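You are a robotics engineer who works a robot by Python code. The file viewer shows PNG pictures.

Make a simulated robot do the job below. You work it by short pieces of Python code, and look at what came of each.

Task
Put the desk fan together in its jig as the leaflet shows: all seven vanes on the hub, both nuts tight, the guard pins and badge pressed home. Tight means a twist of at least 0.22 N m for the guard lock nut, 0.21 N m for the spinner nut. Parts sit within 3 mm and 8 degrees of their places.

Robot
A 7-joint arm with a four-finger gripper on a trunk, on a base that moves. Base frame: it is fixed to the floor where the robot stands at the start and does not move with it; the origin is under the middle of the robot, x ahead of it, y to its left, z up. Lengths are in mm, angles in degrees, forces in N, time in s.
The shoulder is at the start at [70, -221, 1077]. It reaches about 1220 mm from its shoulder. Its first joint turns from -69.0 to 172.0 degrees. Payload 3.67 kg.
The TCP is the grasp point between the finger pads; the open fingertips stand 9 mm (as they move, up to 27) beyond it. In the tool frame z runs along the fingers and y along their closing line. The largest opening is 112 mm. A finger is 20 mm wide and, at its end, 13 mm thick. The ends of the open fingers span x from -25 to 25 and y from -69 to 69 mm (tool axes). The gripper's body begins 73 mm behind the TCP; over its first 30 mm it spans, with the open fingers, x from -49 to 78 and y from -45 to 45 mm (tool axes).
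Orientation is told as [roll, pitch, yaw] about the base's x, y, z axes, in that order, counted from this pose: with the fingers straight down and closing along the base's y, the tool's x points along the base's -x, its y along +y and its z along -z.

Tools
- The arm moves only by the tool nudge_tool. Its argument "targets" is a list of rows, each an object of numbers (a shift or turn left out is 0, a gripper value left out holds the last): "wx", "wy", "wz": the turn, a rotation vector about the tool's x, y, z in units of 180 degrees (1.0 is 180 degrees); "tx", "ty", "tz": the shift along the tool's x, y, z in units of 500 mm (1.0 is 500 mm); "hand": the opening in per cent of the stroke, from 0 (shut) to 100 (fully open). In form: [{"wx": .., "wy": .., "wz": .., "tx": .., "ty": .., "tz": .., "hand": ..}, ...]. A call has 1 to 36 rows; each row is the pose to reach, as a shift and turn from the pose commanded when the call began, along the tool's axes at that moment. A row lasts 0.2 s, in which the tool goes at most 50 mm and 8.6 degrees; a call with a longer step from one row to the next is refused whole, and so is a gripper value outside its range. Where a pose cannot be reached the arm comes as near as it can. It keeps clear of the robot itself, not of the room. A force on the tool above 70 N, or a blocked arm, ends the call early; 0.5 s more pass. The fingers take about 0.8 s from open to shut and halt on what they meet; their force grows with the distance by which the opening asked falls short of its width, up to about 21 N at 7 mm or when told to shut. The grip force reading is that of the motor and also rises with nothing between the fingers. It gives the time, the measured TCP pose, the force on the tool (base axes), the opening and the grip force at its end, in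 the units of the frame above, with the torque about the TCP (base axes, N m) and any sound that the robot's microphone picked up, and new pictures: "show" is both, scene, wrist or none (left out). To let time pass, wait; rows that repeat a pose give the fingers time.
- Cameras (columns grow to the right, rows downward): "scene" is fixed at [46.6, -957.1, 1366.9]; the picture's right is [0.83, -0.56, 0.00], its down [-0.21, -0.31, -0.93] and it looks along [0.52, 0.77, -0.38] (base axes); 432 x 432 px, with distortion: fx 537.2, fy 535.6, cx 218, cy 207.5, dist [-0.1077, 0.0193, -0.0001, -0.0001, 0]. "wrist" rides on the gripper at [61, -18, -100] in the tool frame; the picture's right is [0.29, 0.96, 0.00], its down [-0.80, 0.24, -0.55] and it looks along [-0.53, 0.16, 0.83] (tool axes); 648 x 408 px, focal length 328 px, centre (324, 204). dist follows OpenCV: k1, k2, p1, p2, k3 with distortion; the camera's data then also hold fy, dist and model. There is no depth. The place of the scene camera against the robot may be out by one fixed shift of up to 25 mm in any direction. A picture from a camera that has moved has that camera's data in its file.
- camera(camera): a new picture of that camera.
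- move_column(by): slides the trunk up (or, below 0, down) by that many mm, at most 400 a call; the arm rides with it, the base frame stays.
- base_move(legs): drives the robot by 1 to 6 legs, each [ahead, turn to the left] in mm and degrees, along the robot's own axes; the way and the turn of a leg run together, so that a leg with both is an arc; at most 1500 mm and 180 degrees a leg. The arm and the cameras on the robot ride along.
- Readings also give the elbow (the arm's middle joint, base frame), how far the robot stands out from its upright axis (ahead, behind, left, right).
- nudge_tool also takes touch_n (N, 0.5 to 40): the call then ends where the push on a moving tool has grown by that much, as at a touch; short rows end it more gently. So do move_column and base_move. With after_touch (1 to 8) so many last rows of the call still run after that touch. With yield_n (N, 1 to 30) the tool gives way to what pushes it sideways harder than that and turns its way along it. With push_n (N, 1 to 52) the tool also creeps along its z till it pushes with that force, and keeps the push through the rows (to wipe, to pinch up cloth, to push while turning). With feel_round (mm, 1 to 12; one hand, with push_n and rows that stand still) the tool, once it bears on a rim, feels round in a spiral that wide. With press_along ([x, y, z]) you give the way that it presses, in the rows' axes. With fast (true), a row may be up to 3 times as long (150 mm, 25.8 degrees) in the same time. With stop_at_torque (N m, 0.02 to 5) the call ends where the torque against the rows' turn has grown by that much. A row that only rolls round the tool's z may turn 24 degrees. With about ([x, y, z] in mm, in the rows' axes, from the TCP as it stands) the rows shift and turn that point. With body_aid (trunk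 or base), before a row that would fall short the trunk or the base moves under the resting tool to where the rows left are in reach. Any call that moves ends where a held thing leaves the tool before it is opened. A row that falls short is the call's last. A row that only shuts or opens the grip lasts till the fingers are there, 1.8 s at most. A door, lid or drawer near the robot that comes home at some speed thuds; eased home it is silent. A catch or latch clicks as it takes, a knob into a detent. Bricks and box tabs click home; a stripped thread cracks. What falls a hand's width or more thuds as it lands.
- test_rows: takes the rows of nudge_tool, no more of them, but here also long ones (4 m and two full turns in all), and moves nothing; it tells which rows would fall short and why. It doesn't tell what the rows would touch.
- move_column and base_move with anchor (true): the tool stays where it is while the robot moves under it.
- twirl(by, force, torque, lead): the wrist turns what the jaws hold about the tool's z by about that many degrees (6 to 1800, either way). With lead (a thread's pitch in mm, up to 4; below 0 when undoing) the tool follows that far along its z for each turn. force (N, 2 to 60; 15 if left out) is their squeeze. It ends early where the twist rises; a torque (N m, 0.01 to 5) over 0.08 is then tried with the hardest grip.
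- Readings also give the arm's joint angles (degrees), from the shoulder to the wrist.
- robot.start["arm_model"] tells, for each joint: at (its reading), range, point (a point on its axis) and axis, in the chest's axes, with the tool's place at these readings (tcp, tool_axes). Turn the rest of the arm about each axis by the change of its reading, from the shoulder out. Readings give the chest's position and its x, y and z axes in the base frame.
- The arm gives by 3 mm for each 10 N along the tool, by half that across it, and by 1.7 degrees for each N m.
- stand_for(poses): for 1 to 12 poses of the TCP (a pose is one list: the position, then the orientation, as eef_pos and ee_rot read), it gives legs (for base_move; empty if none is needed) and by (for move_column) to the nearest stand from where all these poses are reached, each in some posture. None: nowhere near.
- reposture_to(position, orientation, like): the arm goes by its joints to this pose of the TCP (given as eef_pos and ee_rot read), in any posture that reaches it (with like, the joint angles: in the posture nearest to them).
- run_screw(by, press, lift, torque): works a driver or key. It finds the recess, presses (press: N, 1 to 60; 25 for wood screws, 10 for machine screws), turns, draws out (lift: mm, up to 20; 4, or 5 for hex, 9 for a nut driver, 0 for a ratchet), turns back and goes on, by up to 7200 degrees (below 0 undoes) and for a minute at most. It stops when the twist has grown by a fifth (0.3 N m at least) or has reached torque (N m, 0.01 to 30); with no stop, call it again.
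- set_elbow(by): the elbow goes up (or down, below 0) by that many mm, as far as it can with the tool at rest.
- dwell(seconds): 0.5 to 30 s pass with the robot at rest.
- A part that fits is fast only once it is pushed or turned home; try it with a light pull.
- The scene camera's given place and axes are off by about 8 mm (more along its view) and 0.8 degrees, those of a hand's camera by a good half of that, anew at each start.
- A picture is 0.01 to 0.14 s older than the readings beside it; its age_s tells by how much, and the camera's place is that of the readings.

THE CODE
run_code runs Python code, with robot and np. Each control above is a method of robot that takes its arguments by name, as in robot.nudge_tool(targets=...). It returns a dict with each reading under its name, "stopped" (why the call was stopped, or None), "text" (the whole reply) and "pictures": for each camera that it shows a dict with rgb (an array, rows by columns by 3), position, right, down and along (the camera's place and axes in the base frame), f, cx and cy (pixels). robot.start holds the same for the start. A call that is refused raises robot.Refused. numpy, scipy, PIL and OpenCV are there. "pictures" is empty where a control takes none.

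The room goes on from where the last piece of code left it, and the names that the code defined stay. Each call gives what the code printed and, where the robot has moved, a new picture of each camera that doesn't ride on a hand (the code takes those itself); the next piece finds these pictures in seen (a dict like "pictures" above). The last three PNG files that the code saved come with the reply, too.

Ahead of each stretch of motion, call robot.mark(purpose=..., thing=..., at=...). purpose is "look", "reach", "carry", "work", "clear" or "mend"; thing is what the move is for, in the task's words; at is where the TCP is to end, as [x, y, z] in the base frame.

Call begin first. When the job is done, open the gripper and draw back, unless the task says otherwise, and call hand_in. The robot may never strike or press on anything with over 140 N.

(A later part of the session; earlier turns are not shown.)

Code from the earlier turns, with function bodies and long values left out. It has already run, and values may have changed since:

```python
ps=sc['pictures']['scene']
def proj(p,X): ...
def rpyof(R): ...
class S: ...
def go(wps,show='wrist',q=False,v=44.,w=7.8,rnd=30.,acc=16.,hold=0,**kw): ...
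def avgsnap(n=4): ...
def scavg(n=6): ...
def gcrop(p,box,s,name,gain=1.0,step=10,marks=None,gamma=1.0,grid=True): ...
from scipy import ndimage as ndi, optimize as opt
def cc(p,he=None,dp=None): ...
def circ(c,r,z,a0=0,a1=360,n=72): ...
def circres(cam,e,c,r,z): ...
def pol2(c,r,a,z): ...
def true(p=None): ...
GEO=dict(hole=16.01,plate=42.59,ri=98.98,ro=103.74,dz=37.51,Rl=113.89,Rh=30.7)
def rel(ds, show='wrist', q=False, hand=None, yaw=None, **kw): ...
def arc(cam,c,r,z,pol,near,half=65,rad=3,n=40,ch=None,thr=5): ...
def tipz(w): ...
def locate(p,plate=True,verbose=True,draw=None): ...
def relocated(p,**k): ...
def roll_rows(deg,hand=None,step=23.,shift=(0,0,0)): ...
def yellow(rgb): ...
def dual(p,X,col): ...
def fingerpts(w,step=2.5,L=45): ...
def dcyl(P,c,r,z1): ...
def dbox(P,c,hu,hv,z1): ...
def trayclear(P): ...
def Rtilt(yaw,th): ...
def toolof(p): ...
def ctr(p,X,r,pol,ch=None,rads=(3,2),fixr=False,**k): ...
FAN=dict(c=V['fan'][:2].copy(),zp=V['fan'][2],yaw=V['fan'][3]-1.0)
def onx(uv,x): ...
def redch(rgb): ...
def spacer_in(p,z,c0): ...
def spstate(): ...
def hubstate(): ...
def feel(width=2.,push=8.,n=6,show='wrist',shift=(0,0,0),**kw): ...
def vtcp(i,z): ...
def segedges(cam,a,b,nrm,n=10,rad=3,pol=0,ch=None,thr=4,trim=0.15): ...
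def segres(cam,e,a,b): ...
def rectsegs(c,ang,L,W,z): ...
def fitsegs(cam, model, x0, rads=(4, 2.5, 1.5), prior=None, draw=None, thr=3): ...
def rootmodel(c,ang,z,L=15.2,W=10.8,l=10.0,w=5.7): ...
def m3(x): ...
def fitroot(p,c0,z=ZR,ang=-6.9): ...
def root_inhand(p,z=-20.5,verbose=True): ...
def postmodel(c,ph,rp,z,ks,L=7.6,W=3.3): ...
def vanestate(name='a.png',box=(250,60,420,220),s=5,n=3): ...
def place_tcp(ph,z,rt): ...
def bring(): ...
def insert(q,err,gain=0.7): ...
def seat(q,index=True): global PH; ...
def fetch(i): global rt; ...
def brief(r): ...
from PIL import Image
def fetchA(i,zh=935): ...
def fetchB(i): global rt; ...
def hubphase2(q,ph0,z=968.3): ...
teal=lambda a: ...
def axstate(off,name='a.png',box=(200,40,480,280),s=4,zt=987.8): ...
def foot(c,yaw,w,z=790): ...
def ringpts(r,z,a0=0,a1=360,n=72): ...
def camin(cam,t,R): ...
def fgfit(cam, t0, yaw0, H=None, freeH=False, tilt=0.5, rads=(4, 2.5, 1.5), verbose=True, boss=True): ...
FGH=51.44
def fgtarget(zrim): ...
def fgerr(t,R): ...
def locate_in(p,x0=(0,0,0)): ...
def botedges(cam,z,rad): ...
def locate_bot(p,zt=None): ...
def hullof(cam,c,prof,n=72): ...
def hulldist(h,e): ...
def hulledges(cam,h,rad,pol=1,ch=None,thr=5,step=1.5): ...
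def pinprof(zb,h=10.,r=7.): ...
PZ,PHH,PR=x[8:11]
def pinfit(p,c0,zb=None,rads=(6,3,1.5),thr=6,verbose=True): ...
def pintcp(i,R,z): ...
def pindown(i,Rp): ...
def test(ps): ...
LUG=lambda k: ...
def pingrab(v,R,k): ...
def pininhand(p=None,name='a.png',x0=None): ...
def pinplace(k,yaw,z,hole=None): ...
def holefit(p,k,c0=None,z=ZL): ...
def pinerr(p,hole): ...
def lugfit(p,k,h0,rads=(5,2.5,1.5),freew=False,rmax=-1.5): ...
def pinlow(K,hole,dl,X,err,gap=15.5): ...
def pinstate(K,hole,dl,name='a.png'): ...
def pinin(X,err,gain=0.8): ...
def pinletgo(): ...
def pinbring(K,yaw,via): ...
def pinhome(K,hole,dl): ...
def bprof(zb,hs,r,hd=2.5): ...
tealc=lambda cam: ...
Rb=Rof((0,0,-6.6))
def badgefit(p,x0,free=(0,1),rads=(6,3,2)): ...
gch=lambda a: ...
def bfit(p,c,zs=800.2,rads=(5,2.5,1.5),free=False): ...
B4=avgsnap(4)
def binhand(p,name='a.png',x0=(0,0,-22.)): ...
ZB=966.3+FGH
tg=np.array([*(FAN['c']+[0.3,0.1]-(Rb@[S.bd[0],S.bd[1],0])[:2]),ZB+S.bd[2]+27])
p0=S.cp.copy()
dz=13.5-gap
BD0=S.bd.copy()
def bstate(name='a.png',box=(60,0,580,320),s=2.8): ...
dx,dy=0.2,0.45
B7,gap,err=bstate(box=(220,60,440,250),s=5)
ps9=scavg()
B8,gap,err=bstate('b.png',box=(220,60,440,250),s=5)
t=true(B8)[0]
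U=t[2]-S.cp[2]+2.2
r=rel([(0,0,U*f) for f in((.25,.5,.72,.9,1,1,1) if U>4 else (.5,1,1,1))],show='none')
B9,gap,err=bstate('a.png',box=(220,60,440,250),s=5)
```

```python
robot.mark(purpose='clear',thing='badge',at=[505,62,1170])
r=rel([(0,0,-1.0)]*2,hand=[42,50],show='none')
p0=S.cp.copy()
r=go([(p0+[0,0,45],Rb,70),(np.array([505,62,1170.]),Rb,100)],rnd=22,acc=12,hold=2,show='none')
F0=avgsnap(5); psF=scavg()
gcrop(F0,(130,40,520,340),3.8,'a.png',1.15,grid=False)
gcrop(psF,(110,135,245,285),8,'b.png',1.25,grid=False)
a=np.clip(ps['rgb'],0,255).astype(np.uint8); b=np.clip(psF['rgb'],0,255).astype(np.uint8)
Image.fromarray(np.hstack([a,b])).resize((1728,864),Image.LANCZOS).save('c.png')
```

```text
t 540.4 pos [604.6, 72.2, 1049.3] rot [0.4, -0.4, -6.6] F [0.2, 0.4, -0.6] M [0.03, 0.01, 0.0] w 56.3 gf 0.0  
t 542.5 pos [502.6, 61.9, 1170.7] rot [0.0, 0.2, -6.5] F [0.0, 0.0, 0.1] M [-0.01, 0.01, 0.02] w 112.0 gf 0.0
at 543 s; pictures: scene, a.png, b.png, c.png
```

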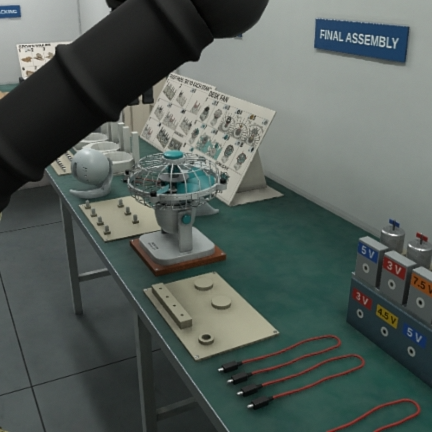

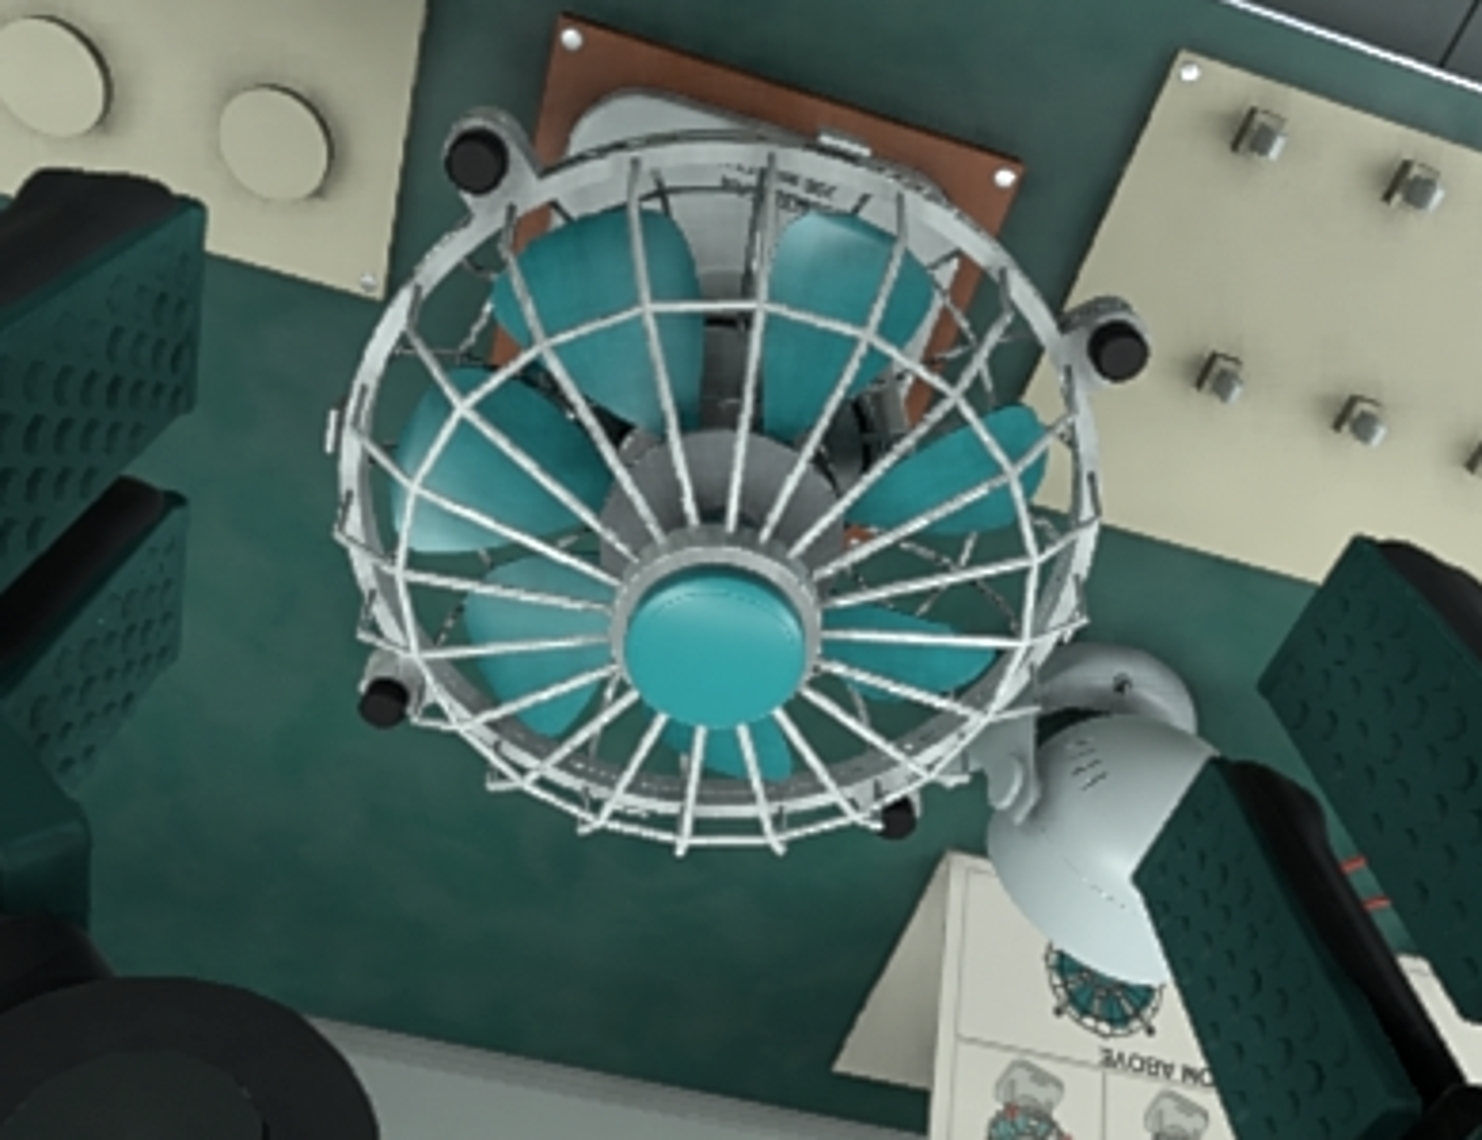

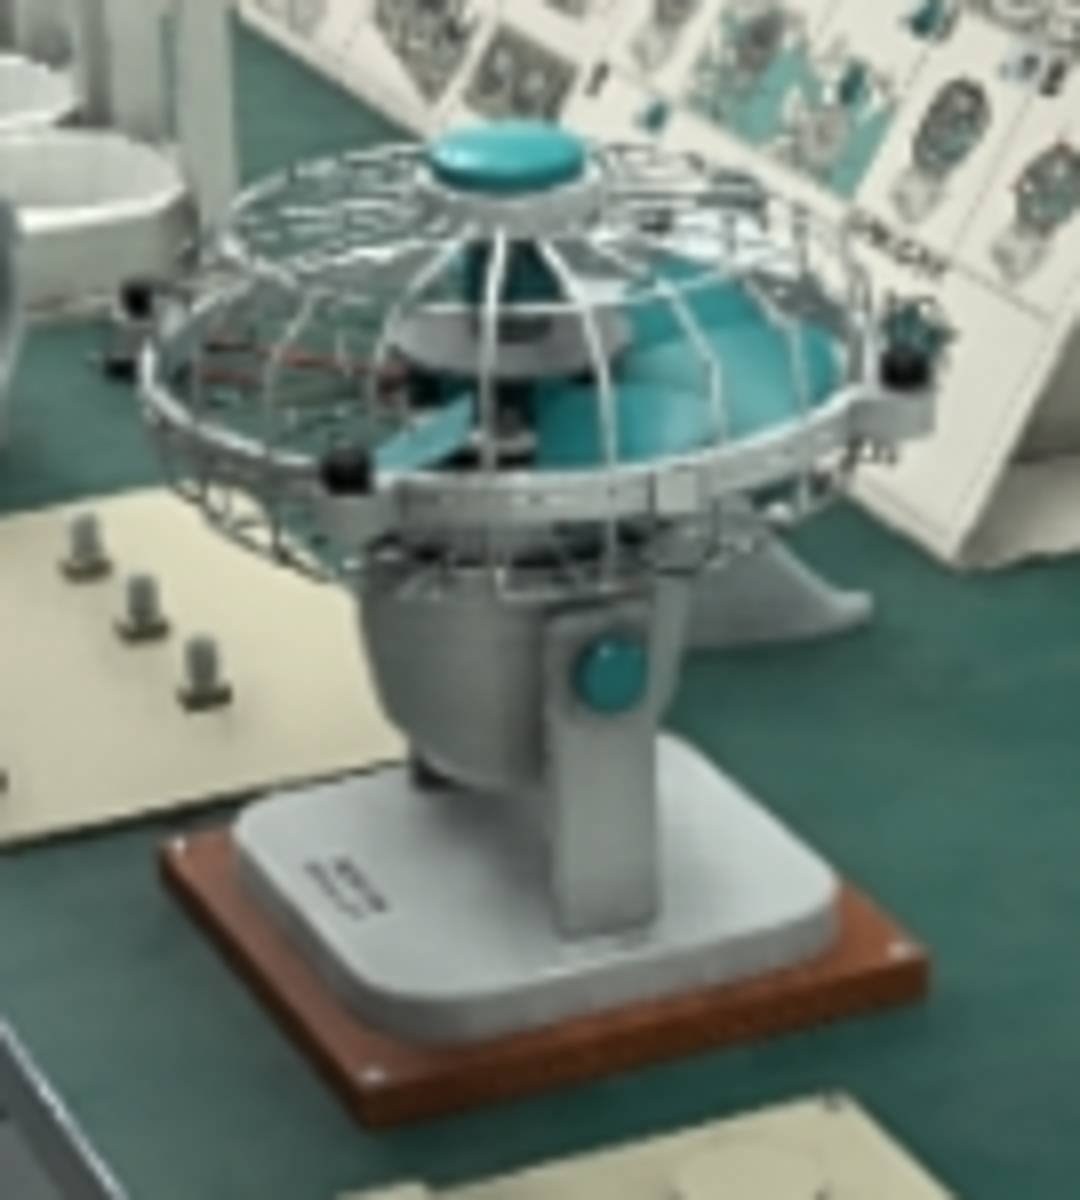

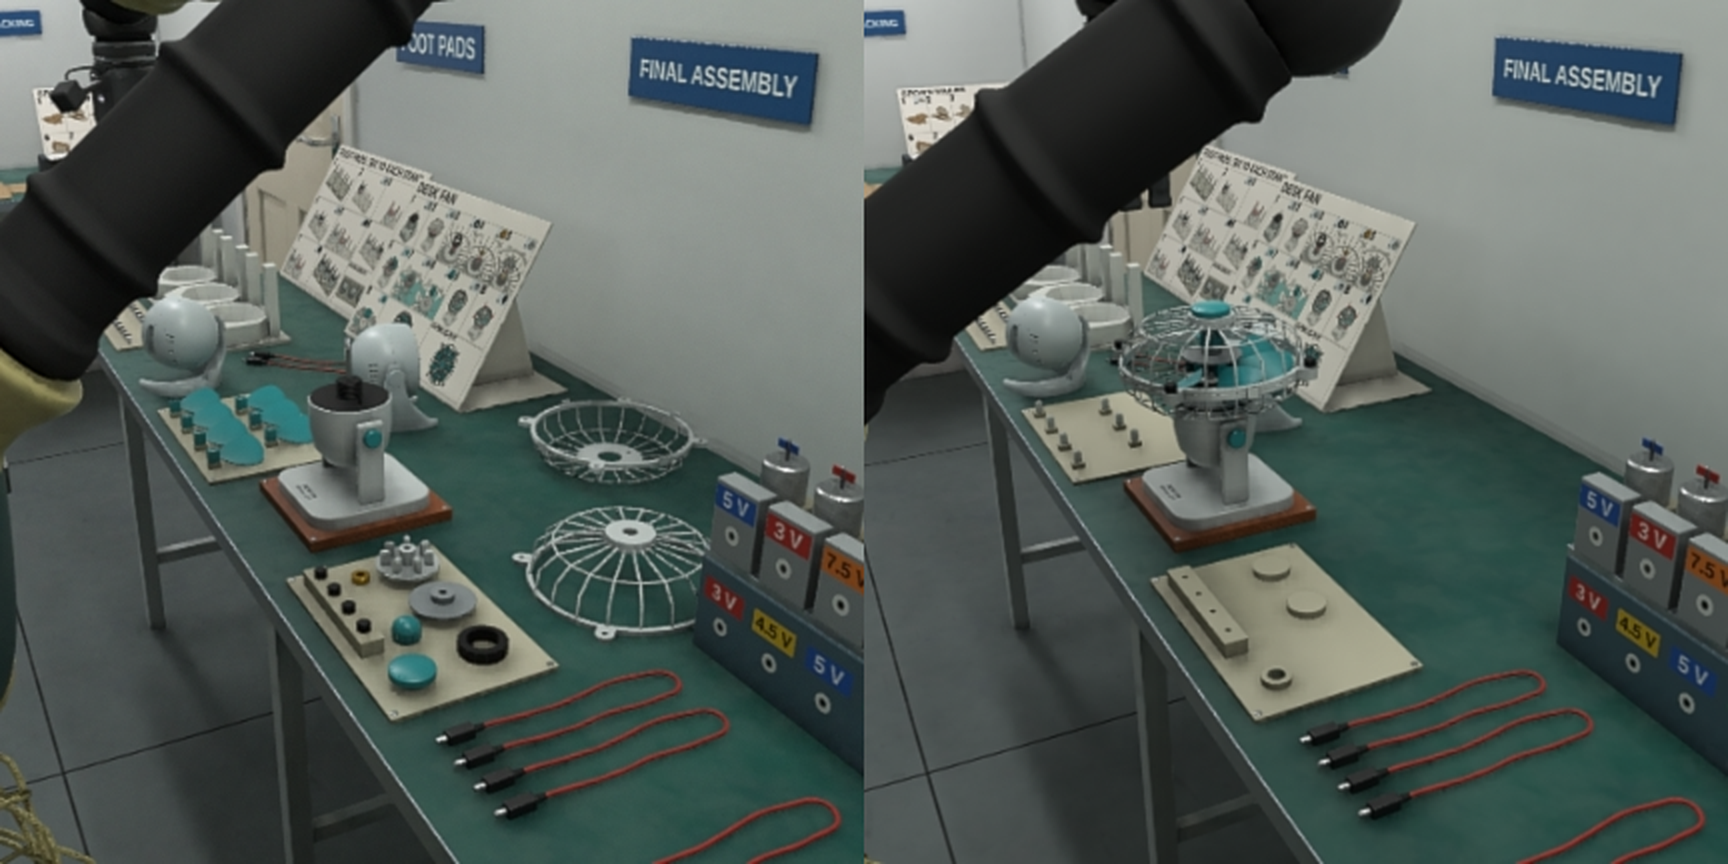

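```python
cam=cc(F0)
(tq,Rq),xq,mk=fgfit(cam,[*FAN['c'],966.3],39.17,tilt=0.5,rads=(3,2,1.5))
cg=camin(cam,tq,Rq); mk=[]
for k in range(4):
    c0=pol2((0,0),GEO['Rl'],90*k,0)[:2]; x=np.array([0.])
    e=hulledges(cg,hullof(cg,c0,pinprof(0,PHH,PR)),2.5,thr=5,step=1)
    s=opt.least_squares(lambda x:hulldist(hullof(cg,c0,pinprof(x[0],PHH,PR)),e)+0.15,x,loss='cauchy',f_scale=0.4); print('pin',k,'head above lug',s.x.round(1),len(e))
    mk+=[(proj(cg,circ(c0,PR,0,n=16)),'red'),(proj(cg,circ(c0,PR-1.2,PHH,n=16)),'yellow')]
a=cg['rgb'].astype(float)
e1=arc(cg,(0,0),22,FGH+6.3,1,False,80,2.5,n=60,ch=a[...,0],thr=5); e2=arc(cg,(0,0),22,FGH,1,True,50,2.5,n=40,ch=a[...,0],thr=5)
s=opt.least_squares(lambda x:np.r_[circres(cg,e1,(0,0),x[0],FGH+6.3+x[1])+.15,circres(cg,e2,(0,0),x[0],FGH+x[1])+.15],[22,0],loss='cauchy',f_scale=0.4); print('badge radius, gap',s.x)
gcrop(F0,(200,55,445,275),6,'a.png',1.3,marks=mk+[(e1,'blue'),(e2,'blue')],grid=False)
```

```text
guard [603.19  72.64 966.84   0.06   0.09  39.17  51.44] inl 282 343 lugs [] []
pin 0 head above lug [-0.1] 35
pin 1 head above lug [0.7] 52
pin 2 head above lug [-2.7] 56
pin 3 head above lug [1.] 44
badge radius, gap [21.74  0.71]
at 543 s; pictures: a.png
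```

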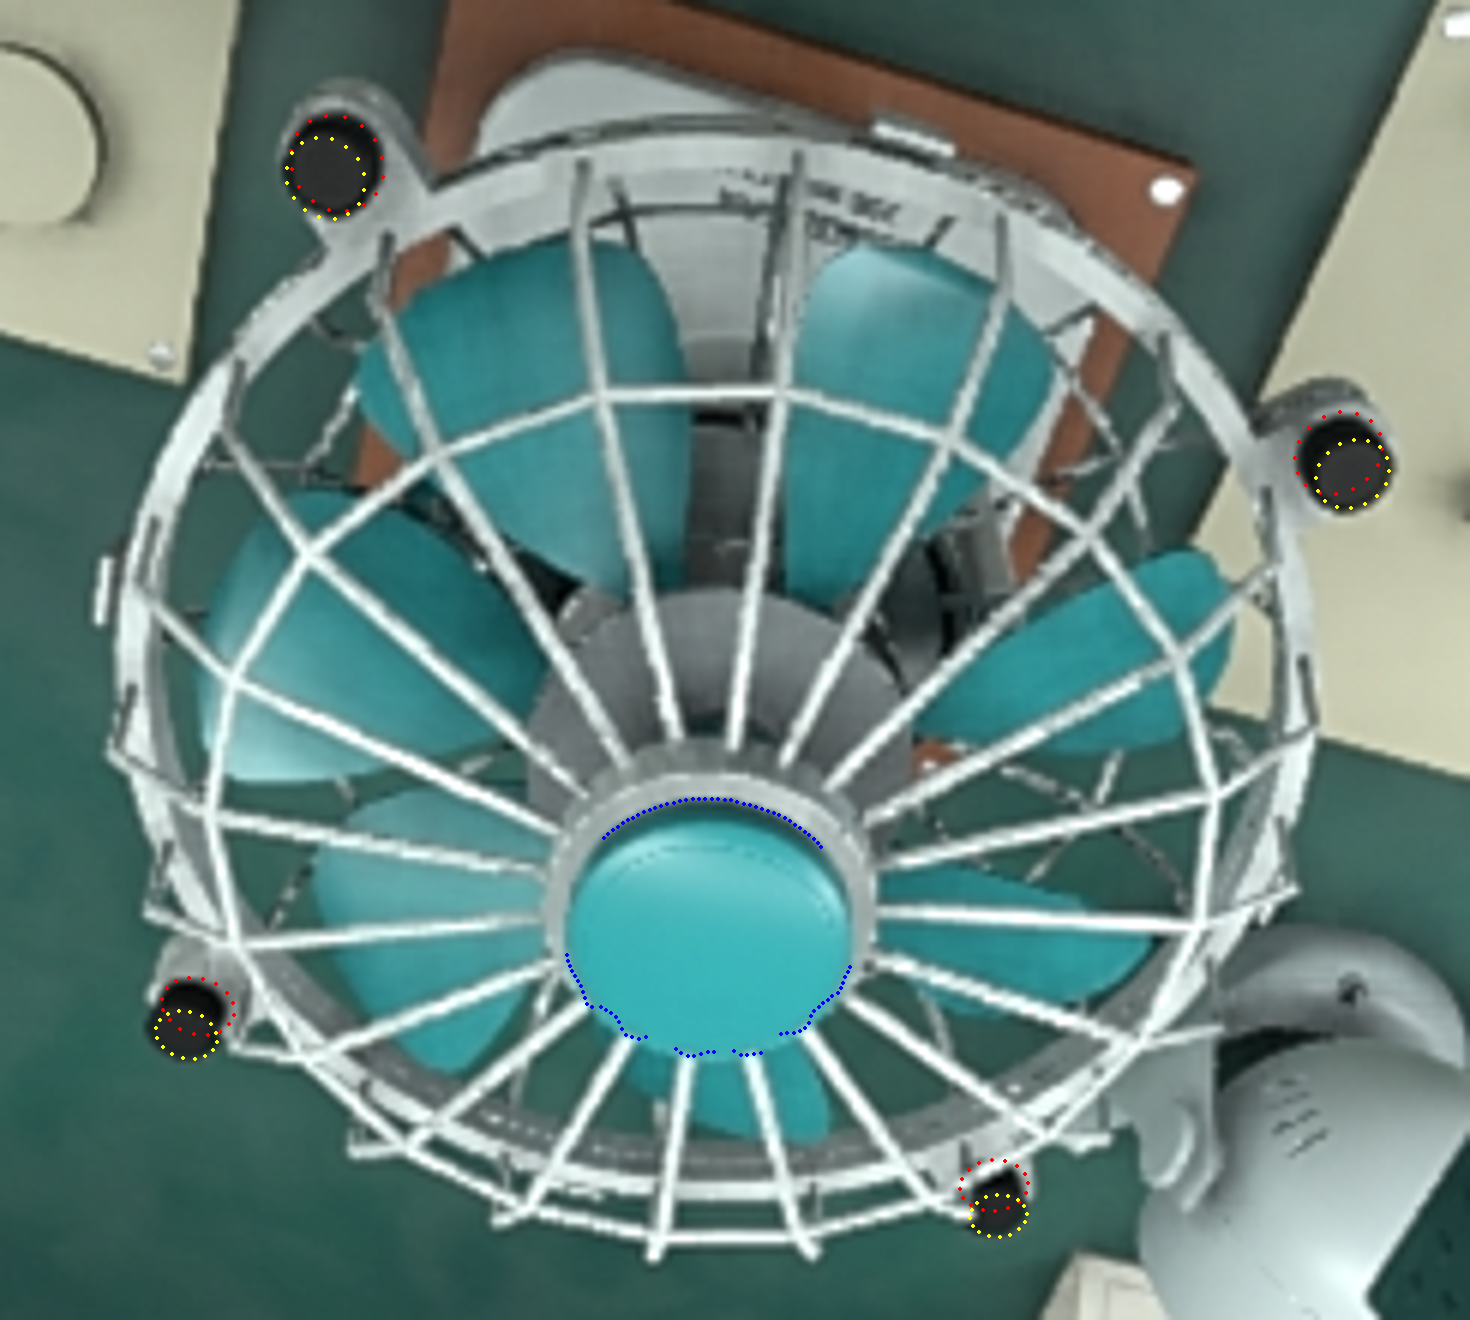

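Request:
hand_in()

```text
Handed in.
```

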